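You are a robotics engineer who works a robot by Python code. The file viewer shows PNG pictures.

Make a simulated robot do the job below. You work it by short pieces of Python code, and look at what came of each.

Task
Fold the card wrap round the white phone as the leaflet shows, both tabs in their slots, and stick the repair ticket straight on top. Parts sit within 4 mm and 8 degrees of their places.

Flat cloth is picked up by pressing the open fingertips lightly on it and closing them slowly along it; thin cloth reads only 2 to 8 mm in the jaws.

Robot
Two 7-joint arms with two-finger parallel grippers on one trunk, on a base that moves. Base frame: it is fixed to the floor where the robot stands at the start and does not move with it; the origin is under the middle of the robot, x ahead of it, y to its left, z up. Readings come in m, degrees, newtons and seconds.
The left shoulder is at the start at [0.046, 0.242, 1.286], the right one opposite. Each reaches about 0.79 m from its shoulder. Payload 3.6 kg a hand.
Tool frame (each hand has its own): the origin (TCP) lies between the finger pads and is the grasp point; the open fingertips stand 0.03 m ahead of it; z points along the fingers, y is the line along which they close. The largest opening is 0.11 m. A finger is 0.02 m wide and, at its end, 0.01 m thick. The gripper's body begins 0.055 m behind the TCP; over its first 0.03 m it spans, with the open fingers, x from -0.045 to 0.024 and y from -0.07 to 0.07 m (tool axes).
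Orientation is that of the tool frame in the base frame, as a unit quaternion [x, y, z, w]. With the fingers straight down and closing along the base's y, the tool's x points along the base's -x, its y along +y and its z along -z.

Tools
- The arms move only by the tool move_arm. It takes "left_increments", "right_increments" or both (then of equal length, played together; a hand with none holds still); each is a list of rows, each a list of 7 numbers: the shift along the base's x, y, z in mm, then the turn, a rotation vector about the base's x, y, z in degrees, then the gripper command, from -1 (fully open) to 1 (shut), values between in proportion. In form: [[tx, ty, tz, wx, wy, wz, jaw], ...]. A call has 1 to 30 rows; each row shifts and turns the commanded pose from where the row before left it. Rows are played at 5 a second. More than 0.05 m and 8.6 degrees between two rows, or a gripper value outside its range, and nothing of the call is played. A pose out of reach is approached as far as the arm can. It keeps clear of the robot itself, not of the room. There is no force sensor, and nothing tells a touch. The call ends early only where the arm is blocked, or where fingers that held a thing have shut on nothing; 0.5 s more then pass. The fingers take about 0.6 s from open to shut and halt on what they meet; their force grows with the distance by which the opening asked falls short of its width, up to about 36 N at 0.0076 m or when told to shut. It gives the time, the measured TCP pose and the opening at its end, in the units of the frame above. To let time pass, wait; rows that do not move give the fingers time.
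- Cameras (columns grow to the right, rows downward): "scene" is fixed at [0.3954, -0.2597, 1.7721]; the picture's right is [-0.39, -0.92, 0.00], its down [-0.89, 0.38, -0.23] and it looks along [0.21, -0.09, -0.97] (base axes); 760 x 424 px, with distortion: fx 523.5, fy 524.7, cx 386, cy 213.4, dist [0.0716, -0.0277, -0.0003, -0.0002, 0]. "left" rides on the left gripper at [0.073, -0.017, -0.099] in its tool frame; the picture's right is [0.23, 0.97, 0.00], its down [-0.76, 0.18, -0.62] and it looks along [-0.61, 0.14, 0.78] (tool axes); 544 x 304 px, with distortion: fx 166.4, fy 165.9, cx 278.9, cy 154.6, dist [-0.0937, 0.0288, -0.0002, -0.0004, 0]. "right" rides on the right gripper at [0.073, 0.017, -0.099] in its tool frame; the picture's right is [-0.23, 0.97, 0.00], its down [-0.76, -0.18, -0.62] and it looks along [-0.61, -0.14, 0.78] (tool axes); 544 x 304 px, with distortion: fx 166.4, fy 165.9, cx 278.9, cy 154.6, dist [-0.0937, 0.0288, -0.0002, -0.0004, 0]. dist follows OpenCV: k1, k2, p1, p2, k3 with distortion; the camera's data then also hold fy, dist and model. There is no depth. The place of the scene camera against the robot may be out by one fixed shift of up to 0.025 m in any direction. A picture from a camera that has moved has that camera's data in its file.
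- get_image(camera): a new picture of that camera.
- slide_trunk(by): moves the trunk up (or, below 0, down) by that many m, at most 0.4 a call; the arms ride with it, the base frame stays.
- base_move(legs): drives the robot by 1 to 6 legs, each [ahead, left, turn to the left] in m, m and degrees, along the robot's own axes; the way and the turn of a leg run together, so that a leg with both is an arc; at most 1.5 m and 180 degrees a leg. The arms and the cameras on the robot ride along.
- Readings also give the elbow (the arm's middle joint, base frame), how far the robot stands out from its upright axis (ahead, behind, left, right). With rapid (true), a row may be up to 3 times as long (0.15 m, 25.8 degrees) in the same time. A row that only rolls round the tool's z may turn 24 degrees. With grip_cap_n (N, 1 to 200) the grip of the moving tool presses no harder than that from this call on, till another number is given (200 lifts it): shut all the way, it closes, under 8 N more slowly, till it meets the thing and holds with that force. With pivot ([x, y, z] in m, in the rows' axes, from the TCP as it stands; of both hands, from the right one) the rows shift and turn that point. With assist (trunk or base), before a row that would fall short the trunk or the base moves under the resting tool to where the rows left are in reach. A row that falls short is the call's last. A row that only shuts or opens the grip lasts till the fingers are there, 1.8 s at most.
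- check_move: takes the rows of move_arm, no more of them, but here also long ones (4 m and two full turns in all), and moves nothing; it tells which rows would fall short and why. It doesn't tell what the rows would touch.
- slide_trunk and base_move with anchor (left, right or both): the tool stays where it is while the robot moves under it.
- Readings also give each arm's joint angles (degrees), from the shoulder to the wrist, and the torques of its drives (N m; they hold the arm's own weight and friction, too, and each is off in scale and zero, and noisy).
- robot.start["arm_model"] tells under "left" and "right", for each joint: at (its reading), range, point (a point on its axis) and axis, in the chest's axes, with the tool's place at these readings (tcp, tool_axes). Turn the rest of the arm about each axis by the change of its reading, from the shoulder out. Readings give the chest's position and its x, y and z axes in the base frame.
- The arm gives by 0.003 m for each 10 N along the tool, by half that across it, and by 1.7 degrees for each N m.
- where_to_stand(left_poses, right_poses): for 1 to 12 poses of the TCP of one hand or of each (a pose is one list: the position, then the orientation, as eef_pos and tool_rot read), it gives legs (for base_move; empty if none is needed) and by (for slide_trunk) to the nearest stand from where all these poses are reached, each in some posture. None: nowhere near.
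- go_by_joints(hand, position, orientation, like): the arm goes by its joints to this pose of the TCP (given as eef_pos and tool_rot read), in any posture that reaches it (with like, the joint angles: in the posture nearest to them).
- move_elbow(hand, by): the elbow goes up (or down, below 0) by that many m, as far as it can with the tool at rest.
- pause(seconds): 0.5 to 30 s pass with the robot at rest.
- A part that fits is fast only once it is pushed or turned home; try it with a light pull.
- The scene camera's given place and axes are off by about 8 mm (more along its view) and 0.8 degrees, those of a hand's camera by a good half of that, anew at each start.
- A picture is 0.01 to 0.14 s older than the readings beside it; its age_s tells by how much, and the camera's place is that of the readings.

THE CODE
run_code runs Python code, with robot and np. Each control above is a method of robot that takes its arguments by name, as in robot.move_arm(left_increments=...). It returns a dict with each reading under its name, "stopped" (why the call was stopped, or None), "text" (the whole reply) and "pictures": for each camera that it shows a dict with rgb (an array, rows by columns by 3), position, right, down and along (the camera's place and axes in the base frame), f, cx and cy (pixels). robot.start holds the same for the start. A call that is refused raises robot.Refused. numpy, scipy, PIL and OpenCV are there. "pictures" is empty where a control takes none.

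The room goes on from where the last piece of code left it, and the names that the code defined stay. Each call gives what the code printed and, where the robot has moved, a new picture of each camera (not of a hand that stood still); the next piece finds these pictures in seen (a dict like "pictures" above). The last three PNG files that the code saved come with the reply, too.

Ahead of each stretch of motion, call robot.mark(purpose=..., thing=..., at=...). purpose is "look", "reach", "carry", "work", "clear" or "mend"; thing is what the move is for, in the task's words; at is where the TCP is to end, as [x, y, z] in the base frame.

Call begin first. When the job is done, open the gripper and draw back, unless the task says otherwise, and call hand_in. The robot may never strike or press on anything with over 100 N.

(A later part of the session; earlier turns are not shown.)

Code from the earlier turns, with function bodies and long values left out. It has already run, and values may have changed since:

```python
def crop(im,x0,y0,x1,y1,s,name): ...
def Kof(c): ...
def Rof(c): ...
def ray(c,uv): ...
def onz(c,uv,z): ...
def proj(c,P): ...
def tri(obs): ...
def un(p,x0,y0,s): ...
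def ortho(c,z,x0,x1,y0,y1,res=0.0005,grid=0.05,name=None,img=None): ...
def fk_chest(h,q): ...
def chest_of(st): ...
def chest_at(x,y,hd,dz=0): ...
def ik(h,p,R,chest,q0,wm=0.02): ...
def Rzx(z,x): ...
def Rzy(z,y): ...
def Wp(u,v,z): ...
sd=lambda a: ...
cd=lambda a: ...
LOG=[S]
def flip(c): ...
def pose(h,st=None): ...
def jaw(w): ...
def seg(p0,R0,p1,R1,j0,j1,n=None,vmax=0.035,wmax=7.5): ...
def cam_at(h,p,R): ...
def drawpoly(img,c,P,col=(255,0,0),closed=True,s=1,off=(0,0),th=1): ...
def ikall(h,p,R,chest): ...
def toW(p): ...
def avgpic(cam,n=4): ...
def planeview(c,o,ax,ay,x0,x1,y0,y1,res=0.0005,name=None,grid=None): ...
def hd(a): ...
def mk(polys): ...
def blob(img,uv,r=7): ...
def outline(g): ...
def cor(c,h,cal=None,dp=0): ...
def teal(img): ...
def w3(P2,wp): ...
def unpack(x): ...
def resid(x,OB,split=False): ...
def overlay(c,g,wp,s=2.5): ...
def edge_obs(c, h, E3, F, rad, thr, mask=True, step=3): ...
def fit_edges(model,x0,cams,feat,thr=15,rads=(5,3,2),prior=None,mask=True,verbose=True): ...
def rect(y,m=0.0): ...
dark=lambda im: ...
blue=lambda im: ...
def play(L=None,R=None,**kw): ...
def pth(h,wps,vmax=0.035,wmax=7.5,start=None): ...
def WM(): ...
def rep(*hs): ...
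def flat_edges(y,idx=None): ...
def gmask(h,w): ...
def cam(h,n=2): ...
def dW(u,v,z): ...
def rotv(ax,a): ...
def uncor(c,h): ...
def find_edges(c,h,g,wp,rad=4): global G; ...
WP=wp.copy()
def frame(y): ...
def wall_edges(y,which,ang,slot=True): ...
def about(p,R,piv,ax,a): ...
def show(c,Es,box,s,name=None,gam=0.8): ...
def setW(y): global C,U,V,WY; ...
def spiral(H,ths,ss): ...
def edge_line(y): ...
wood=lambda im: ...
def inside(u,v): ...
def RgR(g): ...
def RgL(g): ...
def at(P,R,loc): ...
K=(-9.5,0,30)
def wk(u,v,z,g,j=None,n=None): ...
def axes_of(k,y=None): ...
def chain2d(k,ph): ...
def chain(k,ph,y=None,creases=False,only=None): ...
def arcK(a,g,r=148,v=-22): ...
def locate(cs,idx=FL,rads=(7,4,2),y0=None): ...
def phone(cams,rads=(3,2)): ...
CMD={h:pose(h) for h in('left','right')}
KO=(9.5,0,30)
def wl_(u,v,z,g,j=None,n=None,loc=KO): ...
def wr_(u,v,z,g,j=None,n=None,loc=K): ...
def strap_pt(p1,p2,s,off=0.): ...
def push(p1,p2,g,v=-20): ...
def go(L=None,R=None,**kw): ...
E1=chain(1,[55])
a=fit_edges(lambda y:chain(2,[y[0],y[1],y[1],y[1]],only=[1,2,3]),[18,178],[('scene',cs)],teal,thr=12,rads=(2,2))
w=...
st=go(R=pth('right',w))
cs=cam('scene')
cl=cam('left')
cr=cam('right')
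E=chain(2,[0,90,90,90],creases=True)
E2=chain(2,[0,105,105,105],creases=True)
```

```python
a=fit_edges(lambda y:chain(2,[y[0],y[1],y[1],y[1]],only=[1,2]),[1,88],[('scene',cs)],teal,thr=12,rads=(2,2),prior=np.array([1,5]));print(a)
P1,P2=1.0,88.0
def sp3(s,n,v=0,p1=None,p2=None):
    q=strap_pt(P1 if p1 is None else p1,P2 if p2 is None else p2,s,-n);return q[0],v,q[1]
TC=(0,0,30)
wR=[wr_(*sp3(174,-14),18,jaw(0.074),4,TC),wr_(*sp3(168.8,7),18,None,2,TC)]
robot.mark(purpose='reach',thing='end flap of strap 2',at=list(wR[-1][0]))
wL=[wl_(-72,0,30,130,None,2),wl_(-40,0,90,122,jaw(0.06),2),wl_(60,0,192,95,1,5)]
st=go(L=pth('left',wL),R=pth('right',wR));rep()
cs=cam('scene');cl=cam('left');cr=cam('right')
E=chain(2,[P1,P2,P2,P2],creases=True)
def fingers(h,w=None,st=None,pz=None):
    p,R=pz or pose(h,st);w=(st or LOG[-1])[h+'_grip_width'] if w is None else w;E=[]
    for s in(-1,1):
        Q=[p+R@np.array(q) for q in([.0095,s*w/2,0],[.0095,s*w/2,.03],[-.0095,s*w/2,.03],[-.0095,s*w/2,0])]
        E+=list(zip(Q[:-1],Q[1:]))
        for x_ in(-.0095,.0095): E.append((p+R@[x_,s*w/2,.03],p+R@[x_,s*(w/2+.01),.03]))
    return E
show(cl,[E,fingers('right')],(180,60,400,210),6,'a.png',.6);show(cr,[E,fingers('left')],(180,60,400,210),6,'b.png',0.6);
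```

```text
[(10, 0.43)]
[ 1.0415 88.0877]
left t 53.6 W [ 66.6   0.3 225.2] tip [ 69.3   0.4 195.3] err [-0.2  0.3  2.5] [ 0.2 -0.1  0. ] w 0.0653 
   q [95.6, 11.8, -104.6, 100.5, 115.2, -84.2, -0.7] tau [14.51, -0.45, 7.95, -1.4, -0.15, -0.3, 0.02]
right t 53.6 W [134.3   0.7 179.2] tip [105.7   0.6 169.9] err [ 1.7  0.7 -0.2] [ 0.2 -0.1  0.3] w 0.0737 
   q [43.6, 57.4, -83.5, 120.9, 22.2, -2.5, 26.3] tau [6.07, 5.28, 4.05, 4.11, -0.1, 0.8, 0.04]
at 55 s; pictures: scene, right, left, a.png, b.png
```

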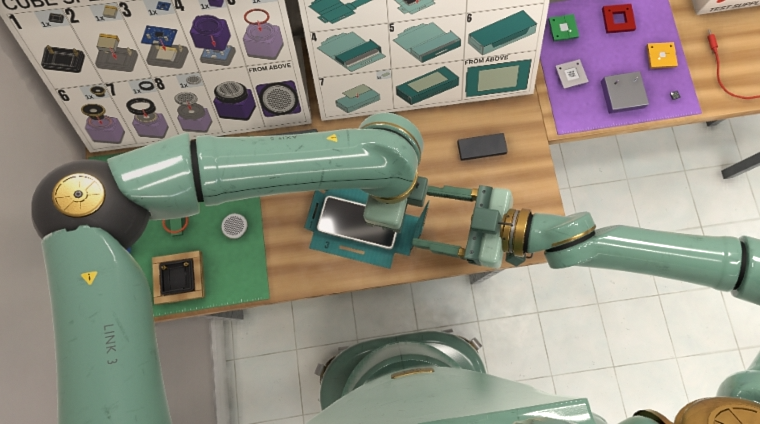

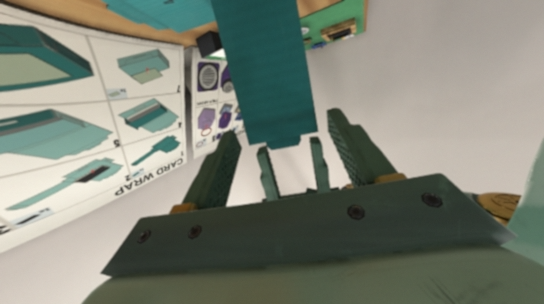

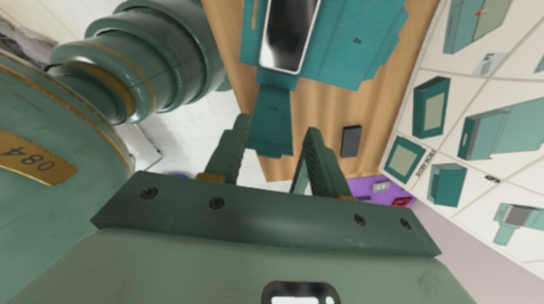

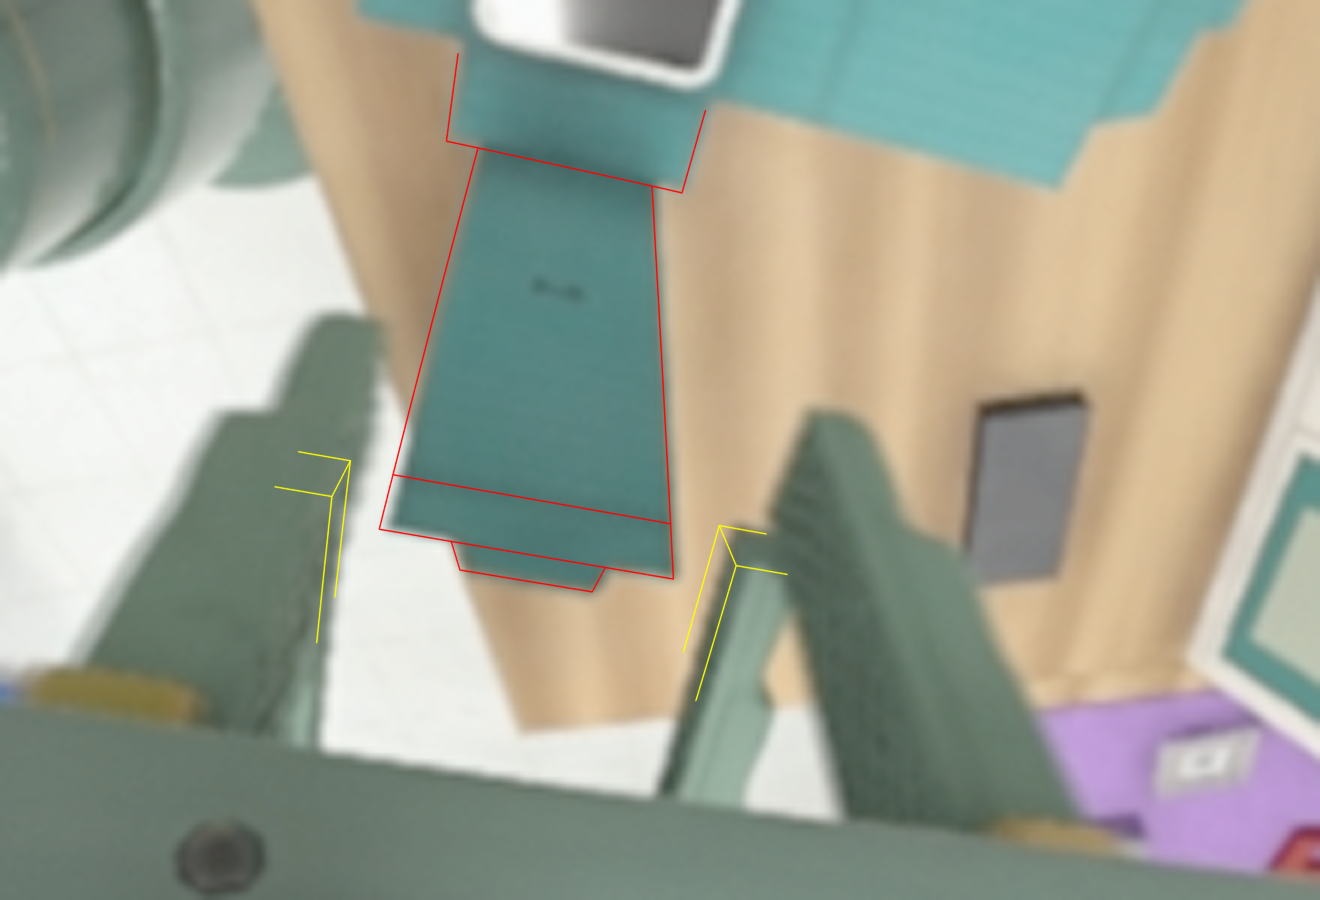

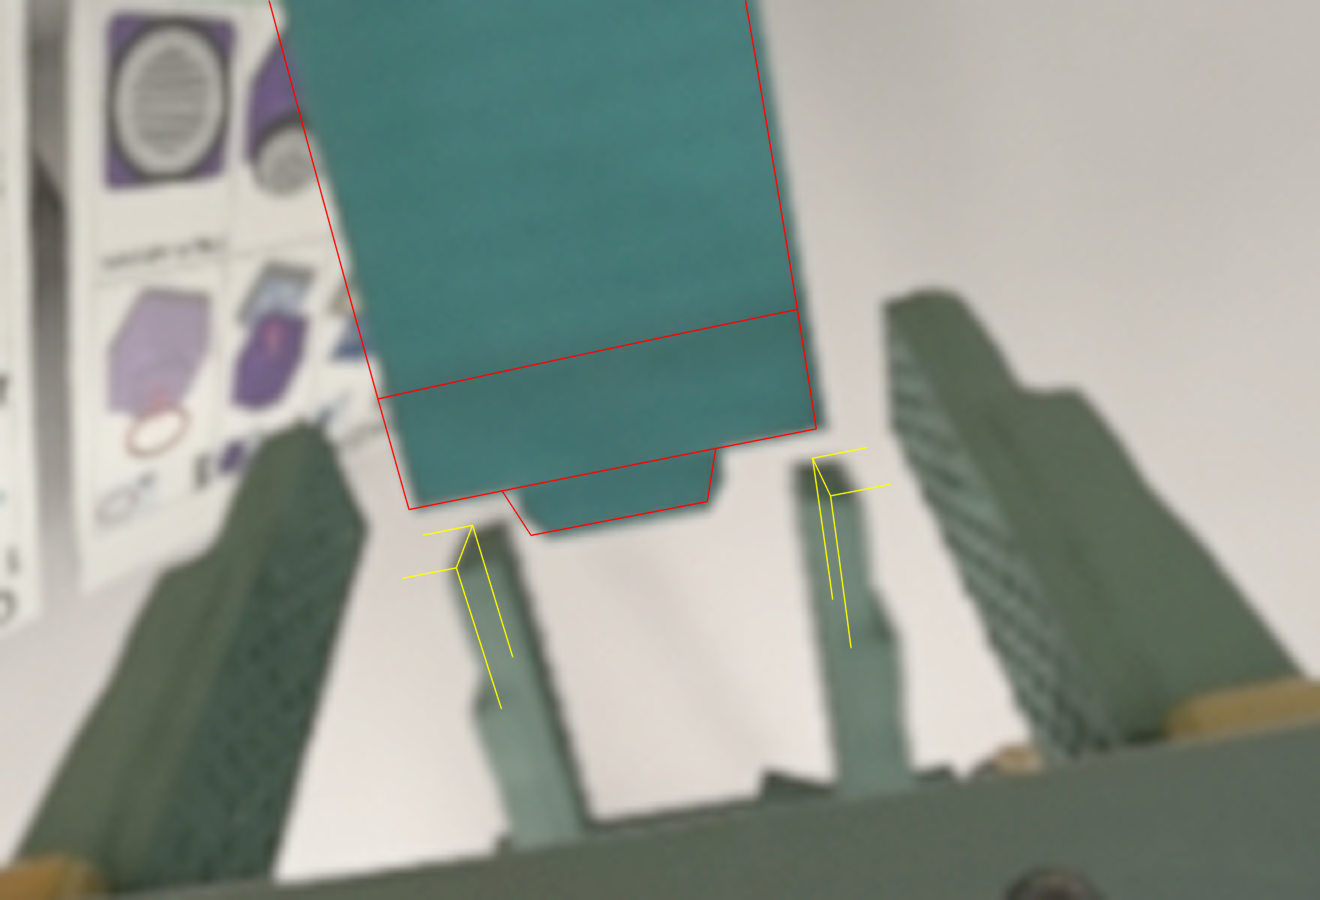

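```python
robot.mark(purpose='reach',thing='tab of strap 2',at=list(wl_(*sp3(179,-5),95)[0]))
p0,R0=CMD['right']
wR=[(p0+dW(-1,-2,0.3),None,jaw(0.066),1),(None,None,jaw(0.045),1),(None,None,None,4)]
wL=[wl_(70,0.7,191,95,1,3),wl_(*sp3(188,-6.5,1),95,1,3),wl_(*sp3(177.2,-6,1),95,1,2)]
st=go(L=pth('left',wL),R=pth('right',wR),grip_cap_n=16);rep()
cs=cam('scene');cl=cam('left');cr=cam('right')
show(cl,[E,fingers('right'),fingers('left')],(220,90,340,190),9,'a.png',.6);show(cr,[E,fingers('left')],(220,90,360,200),9,'b.png',0.6);show(cs,[E,fingers('left'),fingers('right')],(370,160,500,270),9,'c.png',0.6);
```

```text
left t 57.3 W [124.    2.3 209.9] tip [126.8   2.1 180. ] err [-0.1  1.3  1.1] [-0.3 -0.3 -0. ] w 0.0 
   q [93.7, 2.1, -105.0, 94.7, 114.4, -83.3, 3.3] tau [14.2, 0.15, 8.1, -0.96, -0.14, -0.22, 0.02]
right t 57.3 W [132.7  -1.6 180.3] tip [104.2  -1.8 170.9] err [1.2 0.4 0.6] [-0.  -0.3  0.3] w 0.055 
   q [43.2, 57.1, -83.1, 121.1, 22.4, -3.1, 26.5] tau [5.61, 4.87, 4.27, 3.76, -0.21, 0.91, 0.03]
at 57 s; pictures: scene, right, left, a.png, b.png, c.png
```

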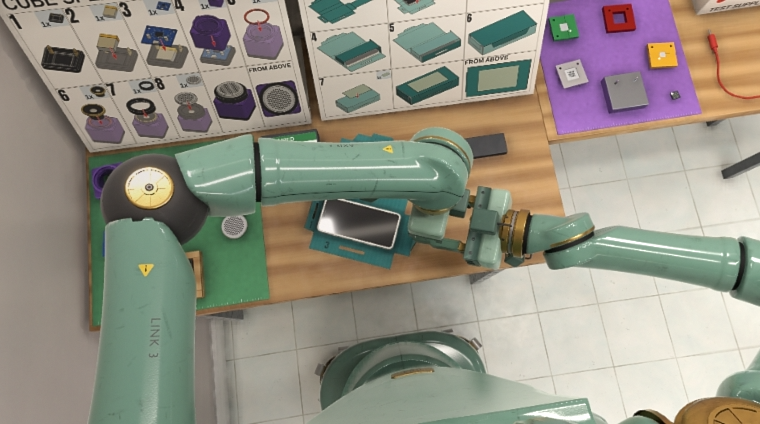

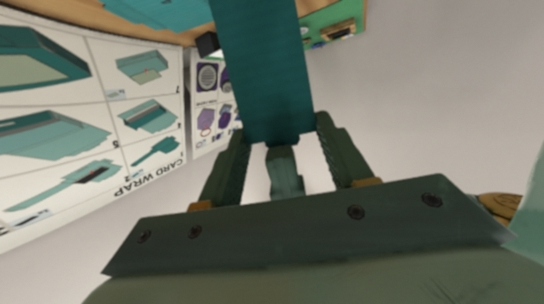

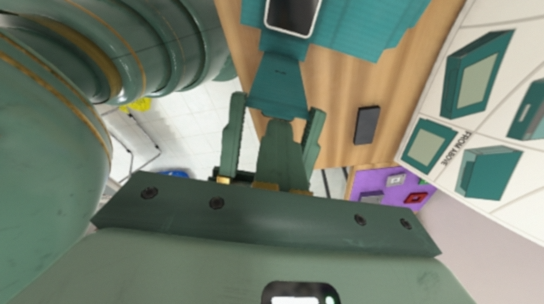

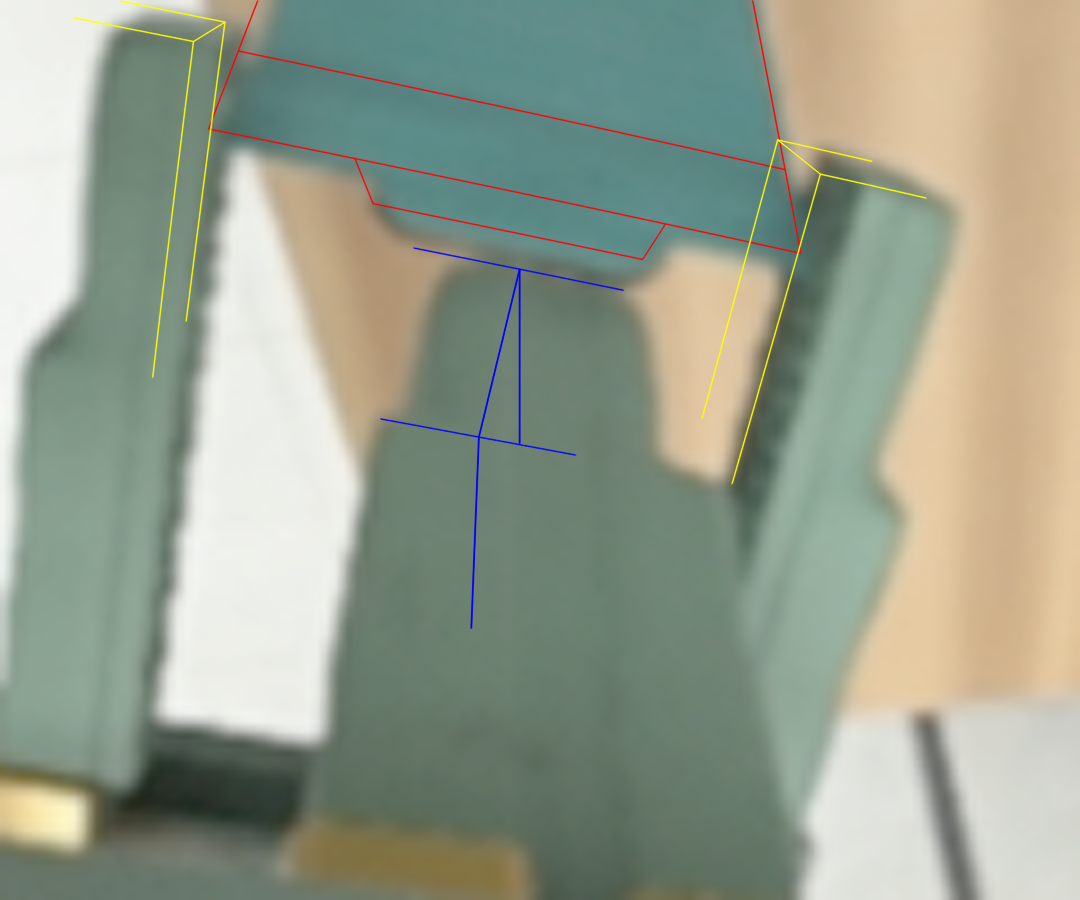

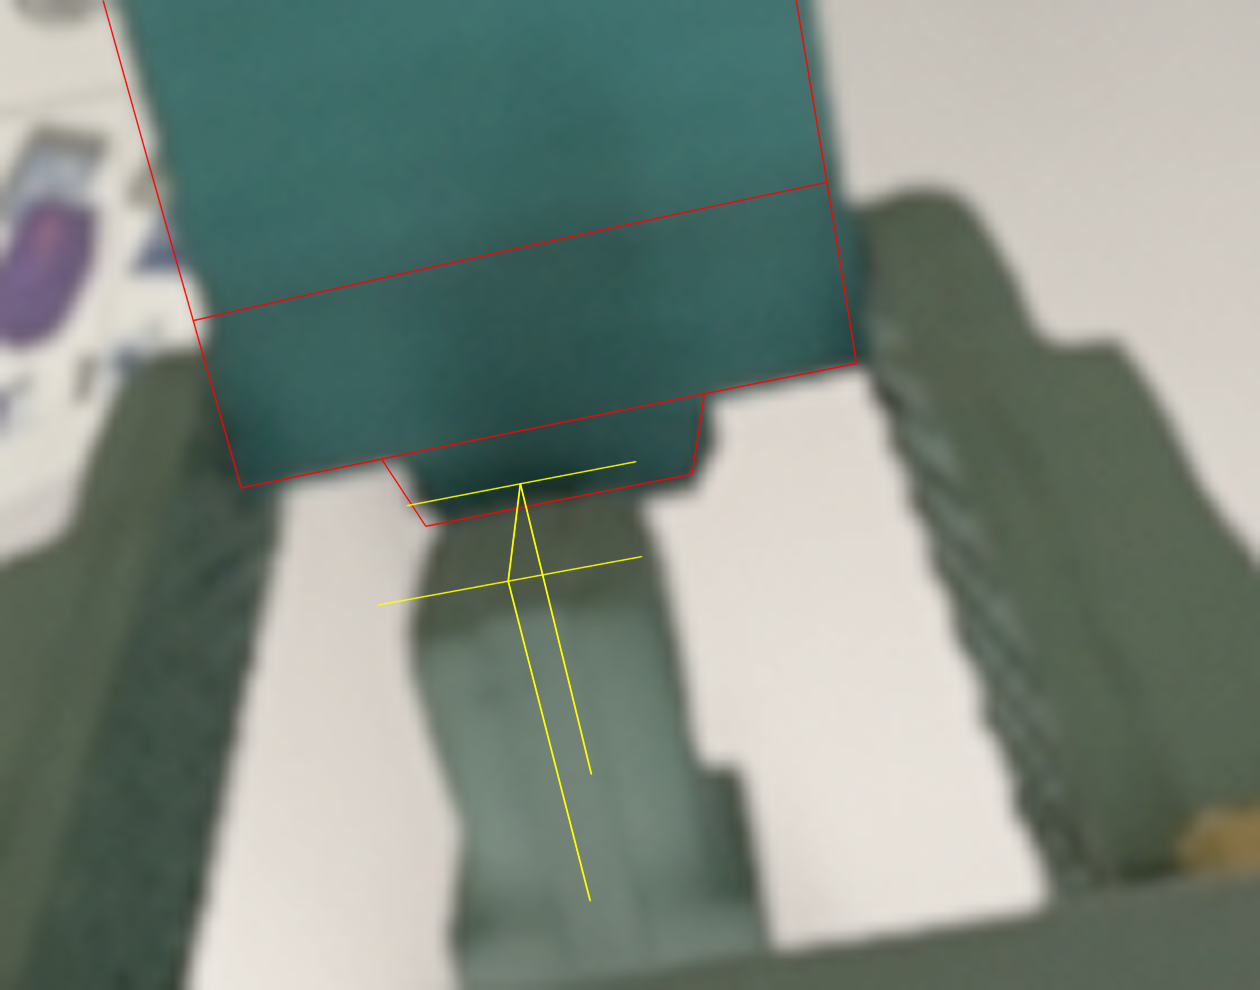

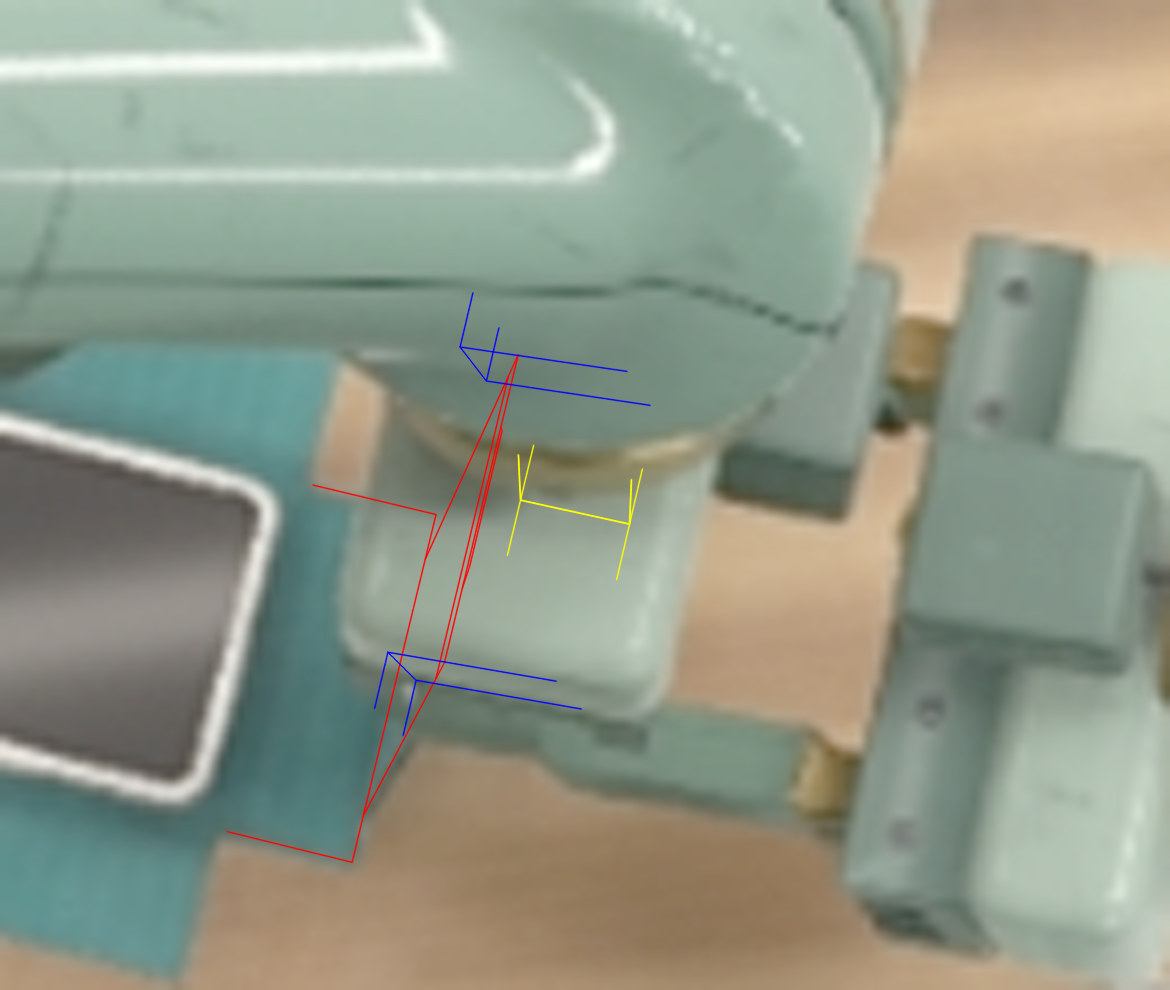

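```python
def shiftE(E,d): return [(e[0]+d,e[1]+d)+tuple(e[2:]) for e in E]
def tealw(im):
    f=im.astype(float);return -f[...,0]
for h,c in(('left',cl),('right',cr)):
    d=fit_edges(lambda y:shiftE(chain(2,[P1,P2,P2,P2],only=[1,2,3]),dW(*y)),[1,0,0.5],[(h,dict(c,mask=False))],tealw,thr=20,rads=(3,1.5));print(h,d)
    print(show(c,[shiftE(E,dW(*d))],(220,60,360,200),8,{'left':'a.png','right':'b.png'}[h],.6).shape)
# where is the left fingertip edge as seen by the right camera
p,R=pose('left');T=p+R@[-.0095,0,.03]
uv=un((535,612),220,90,9);d=ray(cr,uv)[0];print(toW(T),toW(cr['position']+d*((T-cr['position'])@d)),WM()@d)
p,R=pose('right');T=p+R@[-.0095,-.031,.03]
uv=un((875,172),220,90,9);d=ray(cl,uv)[0];print(toW(T),toW(cl['position']+d*((T-cl['position'])@d)),WM()@d)
wl=fit_edges(lambda y:shiftE(flat_edges(np.r_[WY[:2],WP[2],WY[2]],[1,2,3,4,12,13,14,15,16,17]),dW(*y)),[0,0,0],[('left',cl)],teal,thr=15,rads=(4,2));print(wl)
```

```text
[(40, 0.15)]
left [0.756  1.2226 1.8624]
(1120, 1120, 3)
[(74, 0.27)]
right [ 1.3789 -1.3511  0.5748]
(1120, 1120, 3)
[136.2367   2.1131 180.9131] [136.9814   0.5741 183.4572] [-0.926   0.1349  0.3527]
[101.1008  29.2132 179.9004] [ 99.8666  30.4389 179.749 ] [ 0.3998  0.2954 -0.8677]
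[(66, 0.41)]
[-0.2769  1.5168  0.0569]
at 57 s; pictures: a.png, b.png
```

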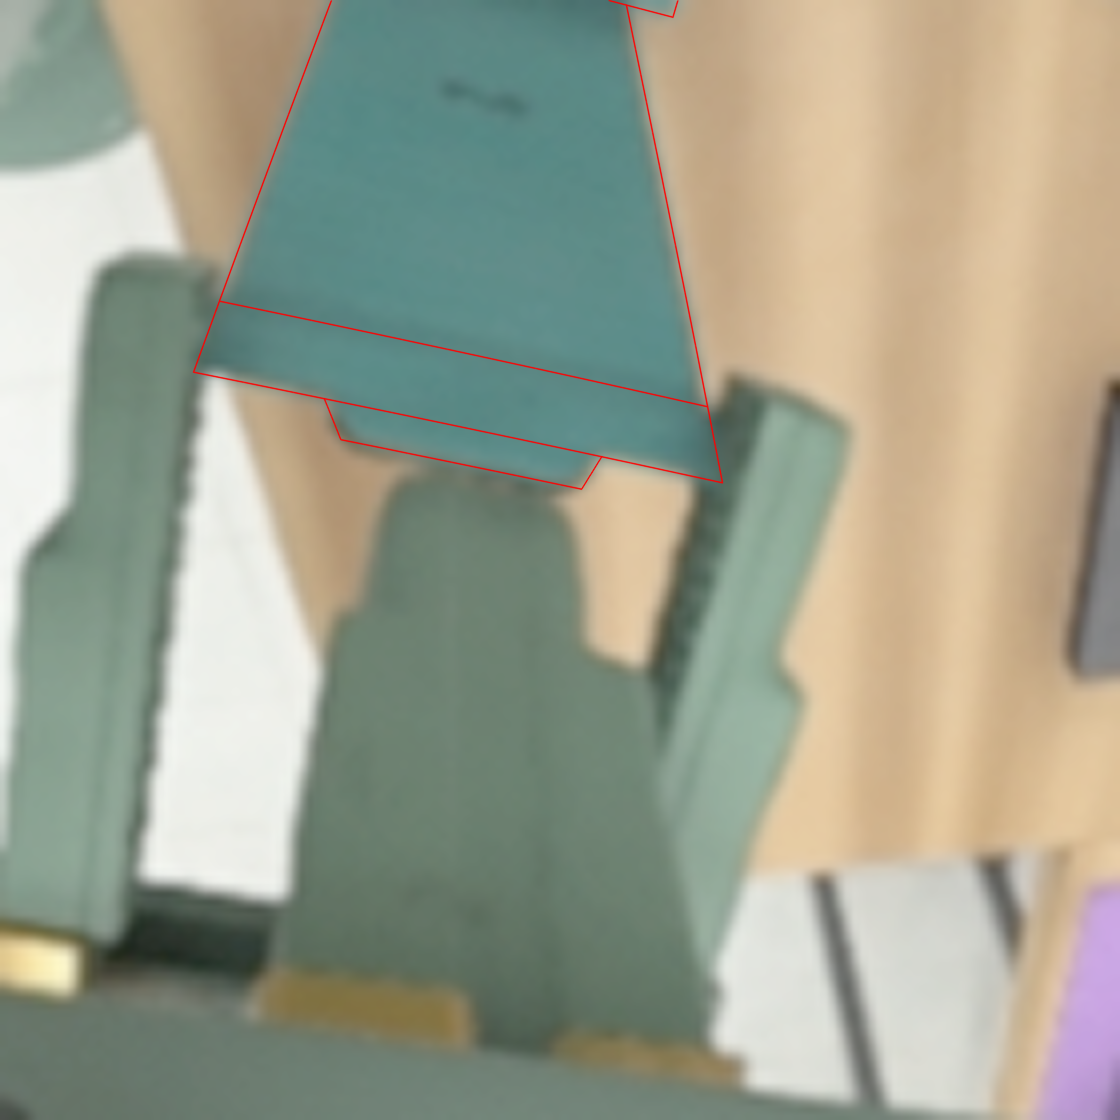

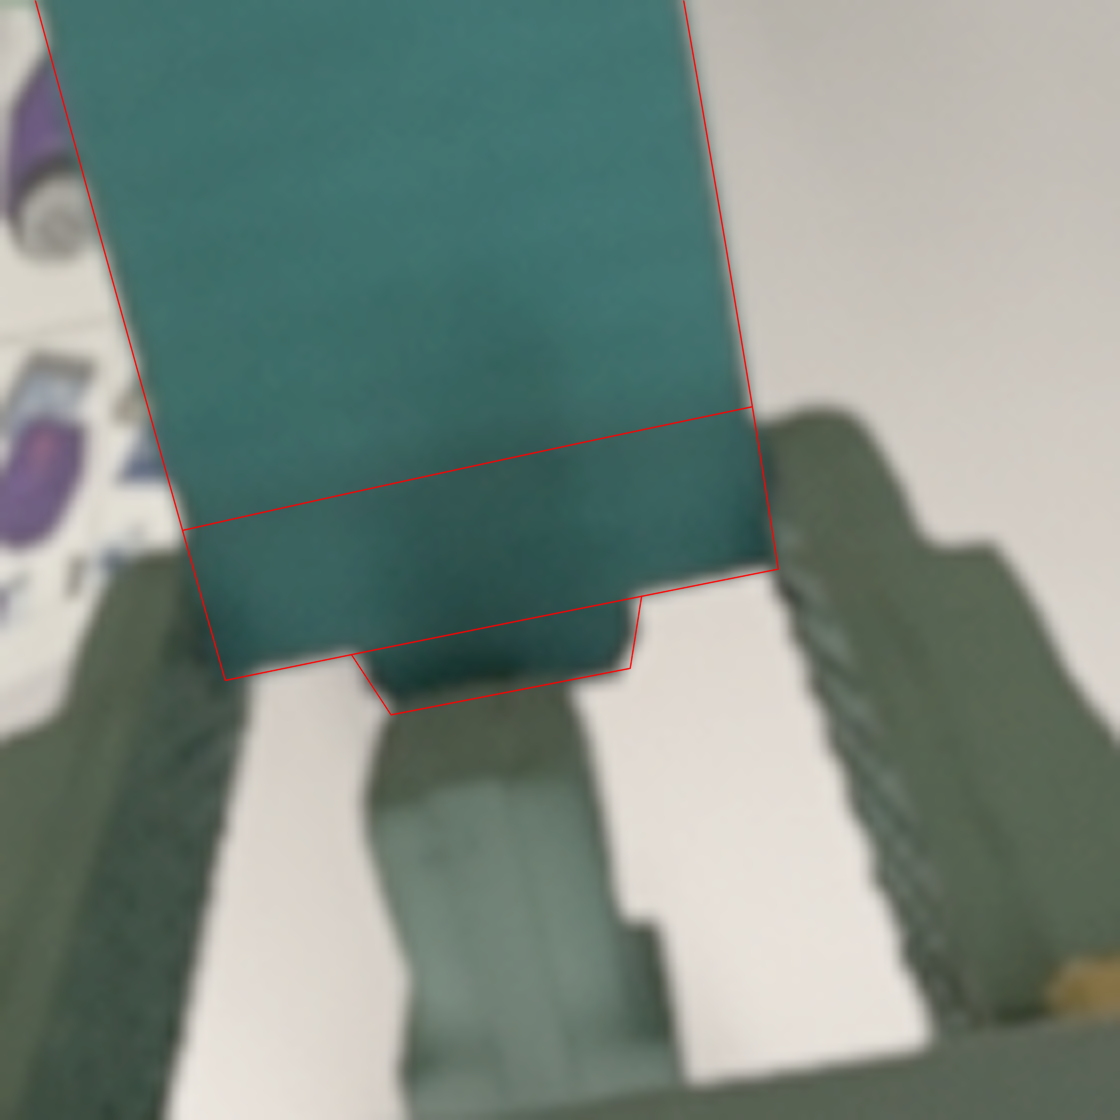

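```python
def rel(h,steps):
    p,R=CMD[h];w=[]
    for s in steps:
        p=p+dW(*s[:3]);w.append((p,None,s[4] if len(s)>4 else None,s[3] if len(s)>3 else 1))
    return pth(h,w)
robot.mark(purpose='work',thing='tab of strap 2',at=list(CMD['left'][0]+dW(-26,0,-14)))
st=play(L=rel('left',[(-2,-1,-0.9,1),(-17,0,0,4)]));rep()
cl=cam('left');cr=cam('right')
show(cl,[shiftE(E,dW(2.3,1.3,-.3))],(220,90,340,190),9,'a.png',.6);show(cr,[shiftE(E,dW(1.2,-1.3,.3)),fingers('left')],(220,90,360,200),9,'b.png',0.6);
```

```text
left t 58.5 W [103.6   0.1 209.3] tip [106.5   0.1 179.4] err [-1.5  0.1  1.4] [-0.1 -0.4  0.1] w 0.0 
   q [93.5, 5.4, -105.1, 96.5, 113.8, -83.1, 1.9] tau [14.03, 0.0, 7.71, -0.97, -0.01, -0.45, -0.02]
right t 58.5 W [132.4  -1.6 180.2] tip [103.9  -1.8 170.8] err [0.9 0.4 0.5] [-0.  -0.3  0.3] w 0.055 
   q [43.3, 57.1, -83.2, 121.1, 22.4, -3.1, 26.5] tau [5.83, 5.12, 4.29, 4.17, -0.18, 0.82, 0.01]
at 59 s; pictures: scene, left, a.png, b.png
```

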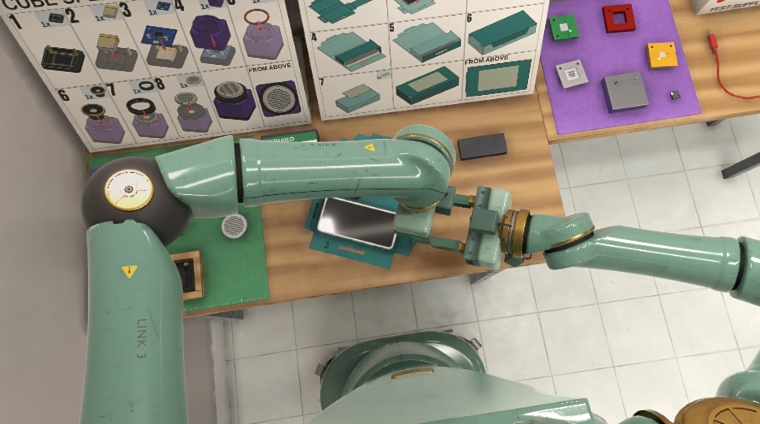

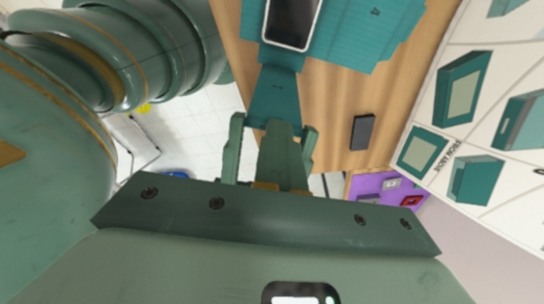

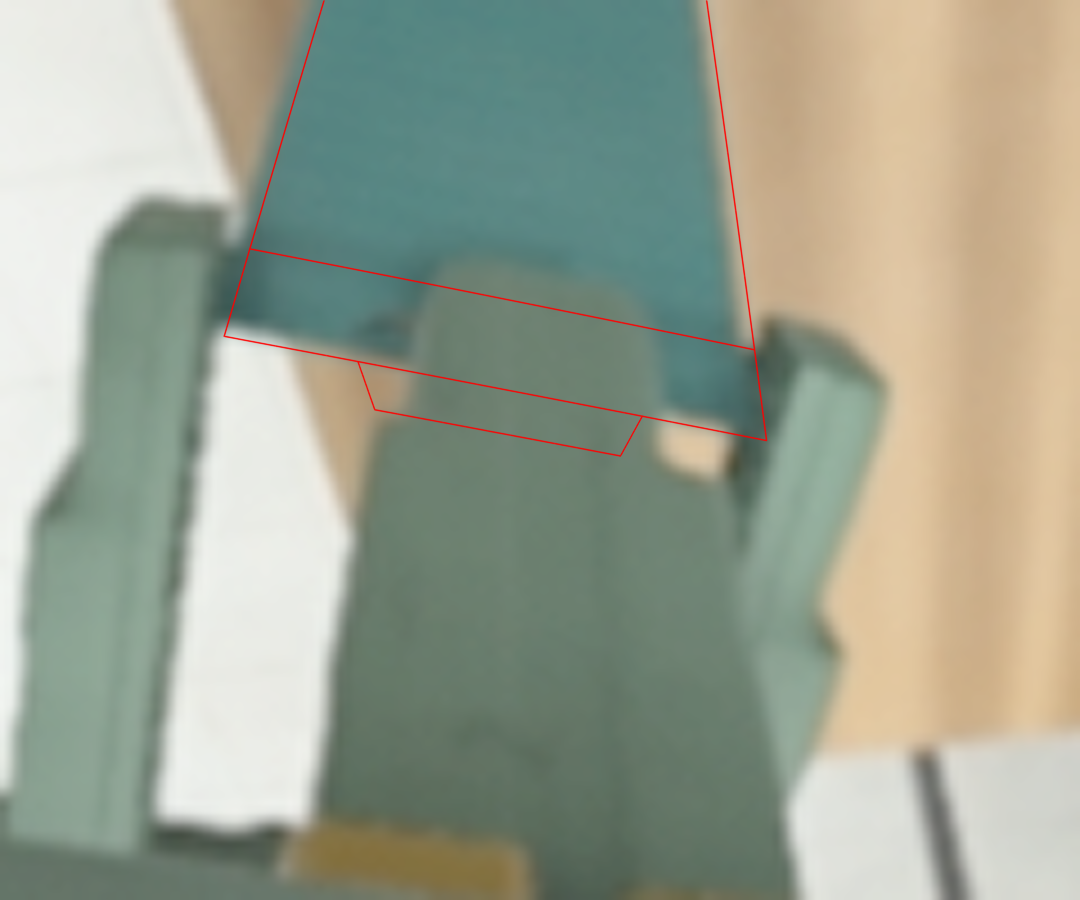

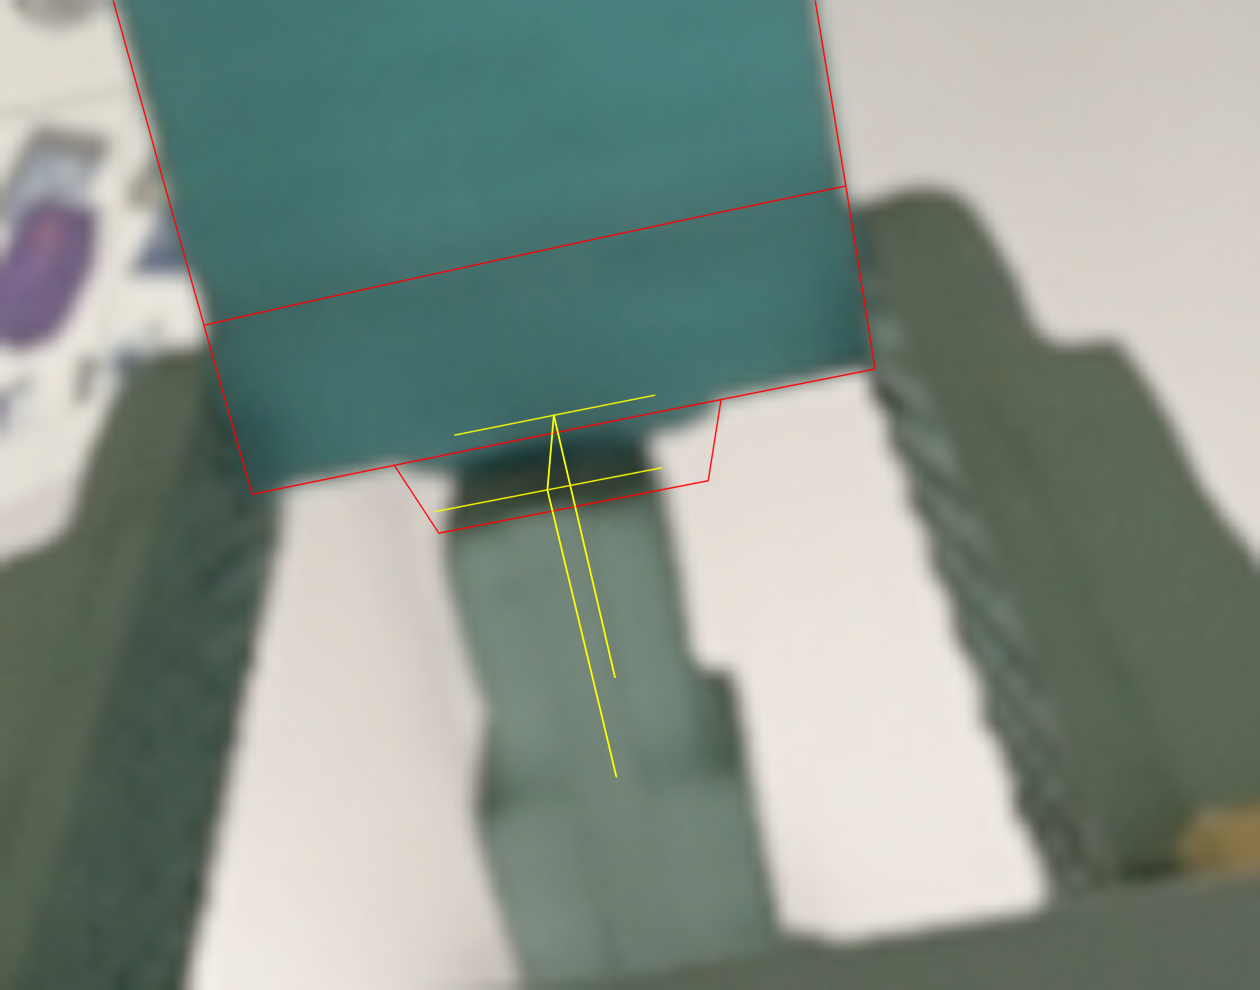

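```python
st=play(L=rel('left',[(-4,0.5,-2,1),(-3.2,0,-1.5,1),(0,0,-4,1),(0.5,0,-4,1),(1.0,0,-2,1)]));rep()
cl=cam('left');cr=cam('right')
E=chain(2,[P1,P2,P2,P2+160],creases=True)
show(cl,[shiftE(E,dW(1.3,1.3,-.3))],(220,90,340,190),9,'a.png',.6);show(cr,[shiftE(E,dW(1.2,-1.3,.3)),fingers('left')],(220,90,360,200),9,'b.png',0.6);
```

```text
left t 60.5 W [ 99.3   1.6 195.7] tip [102.1   1.6 165.8] err [-0.2  1.1  1.3] [-0.1 -0.3  0.1] w 0.0 
   q [92.0, 6.0, -105.8, 96.2, 111.9, -82.3, 1.0] tau [14.88, -0.26, 8.06, -0.59, 0.04, -0.12, 0.05]
right t 60.5 W [133.   -1.7 180.4] tip [104.5  -1.8 171. ] err [1.5 0.3 0.7] [-0.  -0.3  0.3] w 0.055 
   q [43.2, 57.2, -83.1, 121.1, 22.3, -3.0, 26.5] tau [6.1, 4.71, 4.39, 3.96, -0.16, 0.85, 0.04]
at 61 s; pictures: scene, left, a.png, b.png
```

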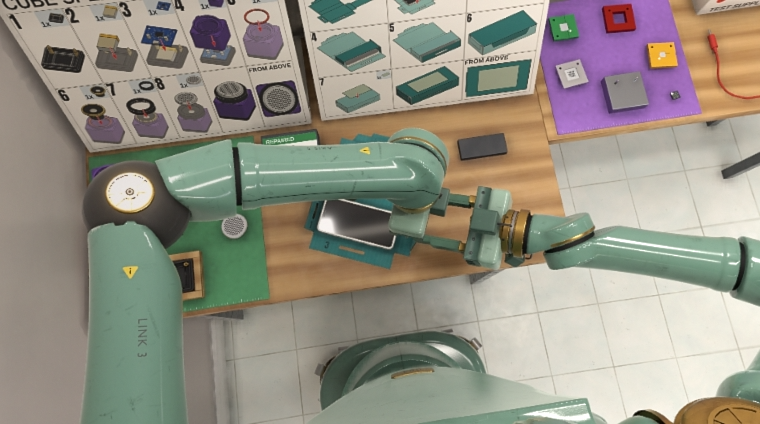

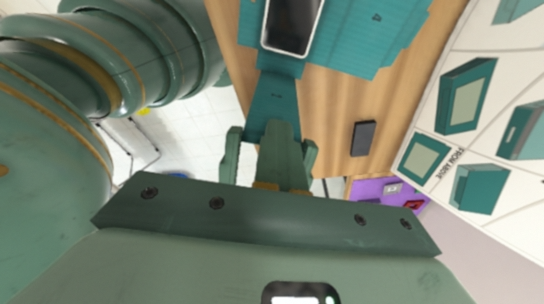

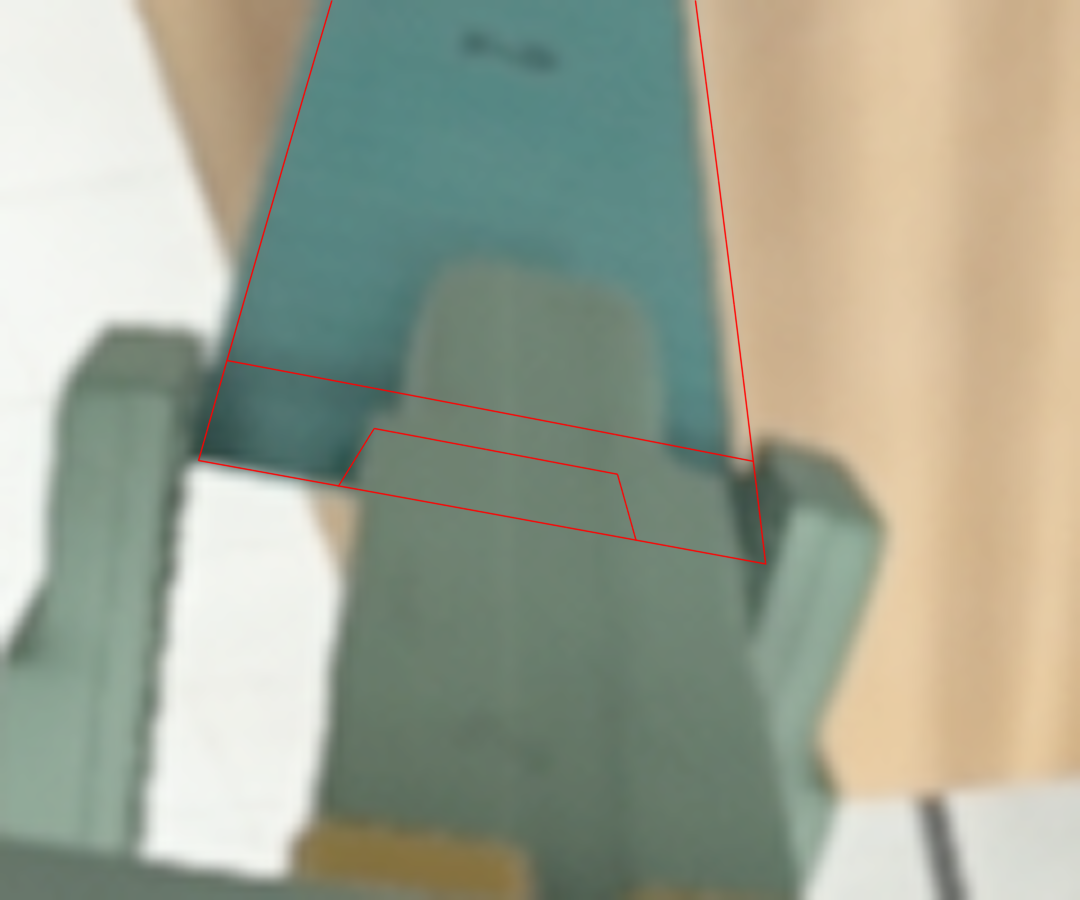

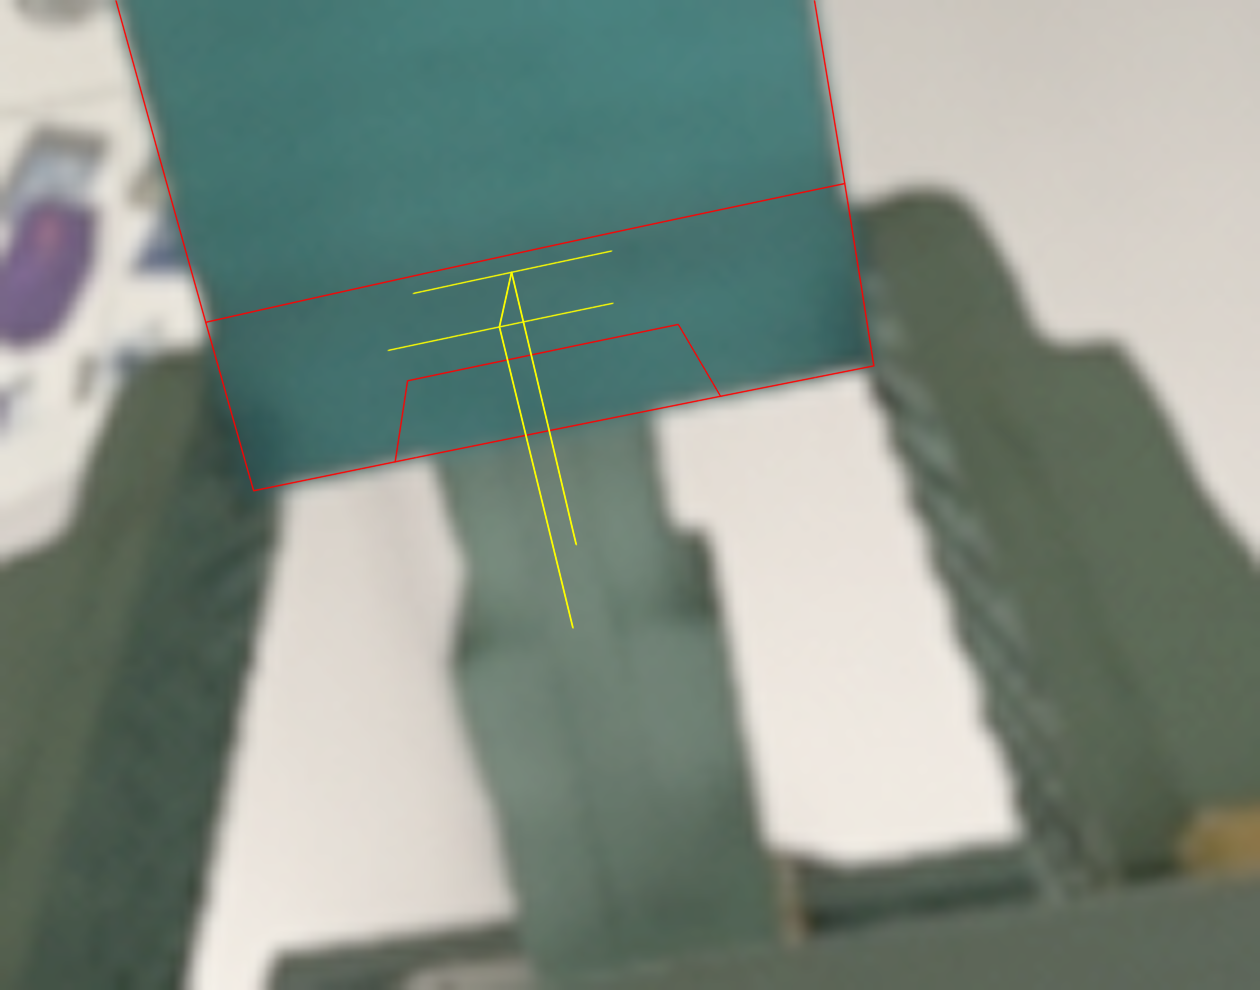

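```python
Lr=rel('left',[(0.8,0,0,1),(0,0,0,1),(-11,0,5,2),(2,0,20,2),(38,0,0,3)])
st=play(L=Lr);rep()
cl=cam('left');cr=cam('right')
Es=[shiftE(chain(2,[P1,P2,P2,P2+b],creases=True,only=[2,3]),dW(1.3,1.0,-.3)) for b in(60,90,120)]
show(cl,Es,(220,60,340,160),10,'a.png',.6);show(cl,[],(220,60,340,160),10,'b.png',.8)
wR=[(None,None,jaw(0.068),1),wr_(*sp3(108,9,-1.8),10,None,4,TC),(None,None,jaw(0.045),1)]
robot.mark(purpose='reach',thing='strap 2 of the card wrap',at=list(wR[1][0]))
st=go(R=pth('right',wR),grip_cap_n=20);rep()
cl=cam('left');cr=cam('right');cs=cam('scene')
show(cl,Es,(220,60,340,160),10,'c.png',.6);
```

```text
left t 62.9 W [127.5  -0.5 221. ] tip [130.4  -0.7 191.1] err [-1.7 -1.   1.6] [-0.3 -0.5 -0. ] w 0.0 
   q [94.9, 1.6, -104.3, 95.3, 115.7, -83.9, 4.3] tau [14.76, 0.4, 7.96, -1.04, -0.05, -0.36, -0.03]
right t 62.9 W [132.4  -1.6 180.4] tip [103.9  -1.8 171. ] err [0.9 0.4 0.7] [-0.  -0.3  0.3] w 0.055 
   q [43.2, 57.1, -83.1, 121.1, 22.3, -3.1, 26.5] tau [5.96, 5.2, 4.24, 3.81, -0.15, 0.83, 0.06]
left t 65.6 W [127.6  -0.5 221.1] tip [130.4  -0.6 191.2] err [-1.6 -1.   1.7] [-0.1 -0.4 -0. ] w 0.0 
   q [94.9, 1.6, -104.3, 95.3, 115.7, -83.9, 4.3] tau [14.22, -0.01, 7.73, -0.99, -0.05, -0.36, 0.08]
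right t 65.6 W [129.2  -1.3 115.2] tip [ 99.7  -1.4 109.9] err [-0.2  0.5  0.5] [ 0.2 -0.2  0.2] w 0.0546 
   q [30.5, 49.6, -77.6, 104.2, 12.9, 17.4, 16.0] tau [5.79, 4.53, 3.86, 4.04, -0.12, 1.01, 0.11]
at 66 s; pictures: scene, right, left, a.png, b.png, c.png
```

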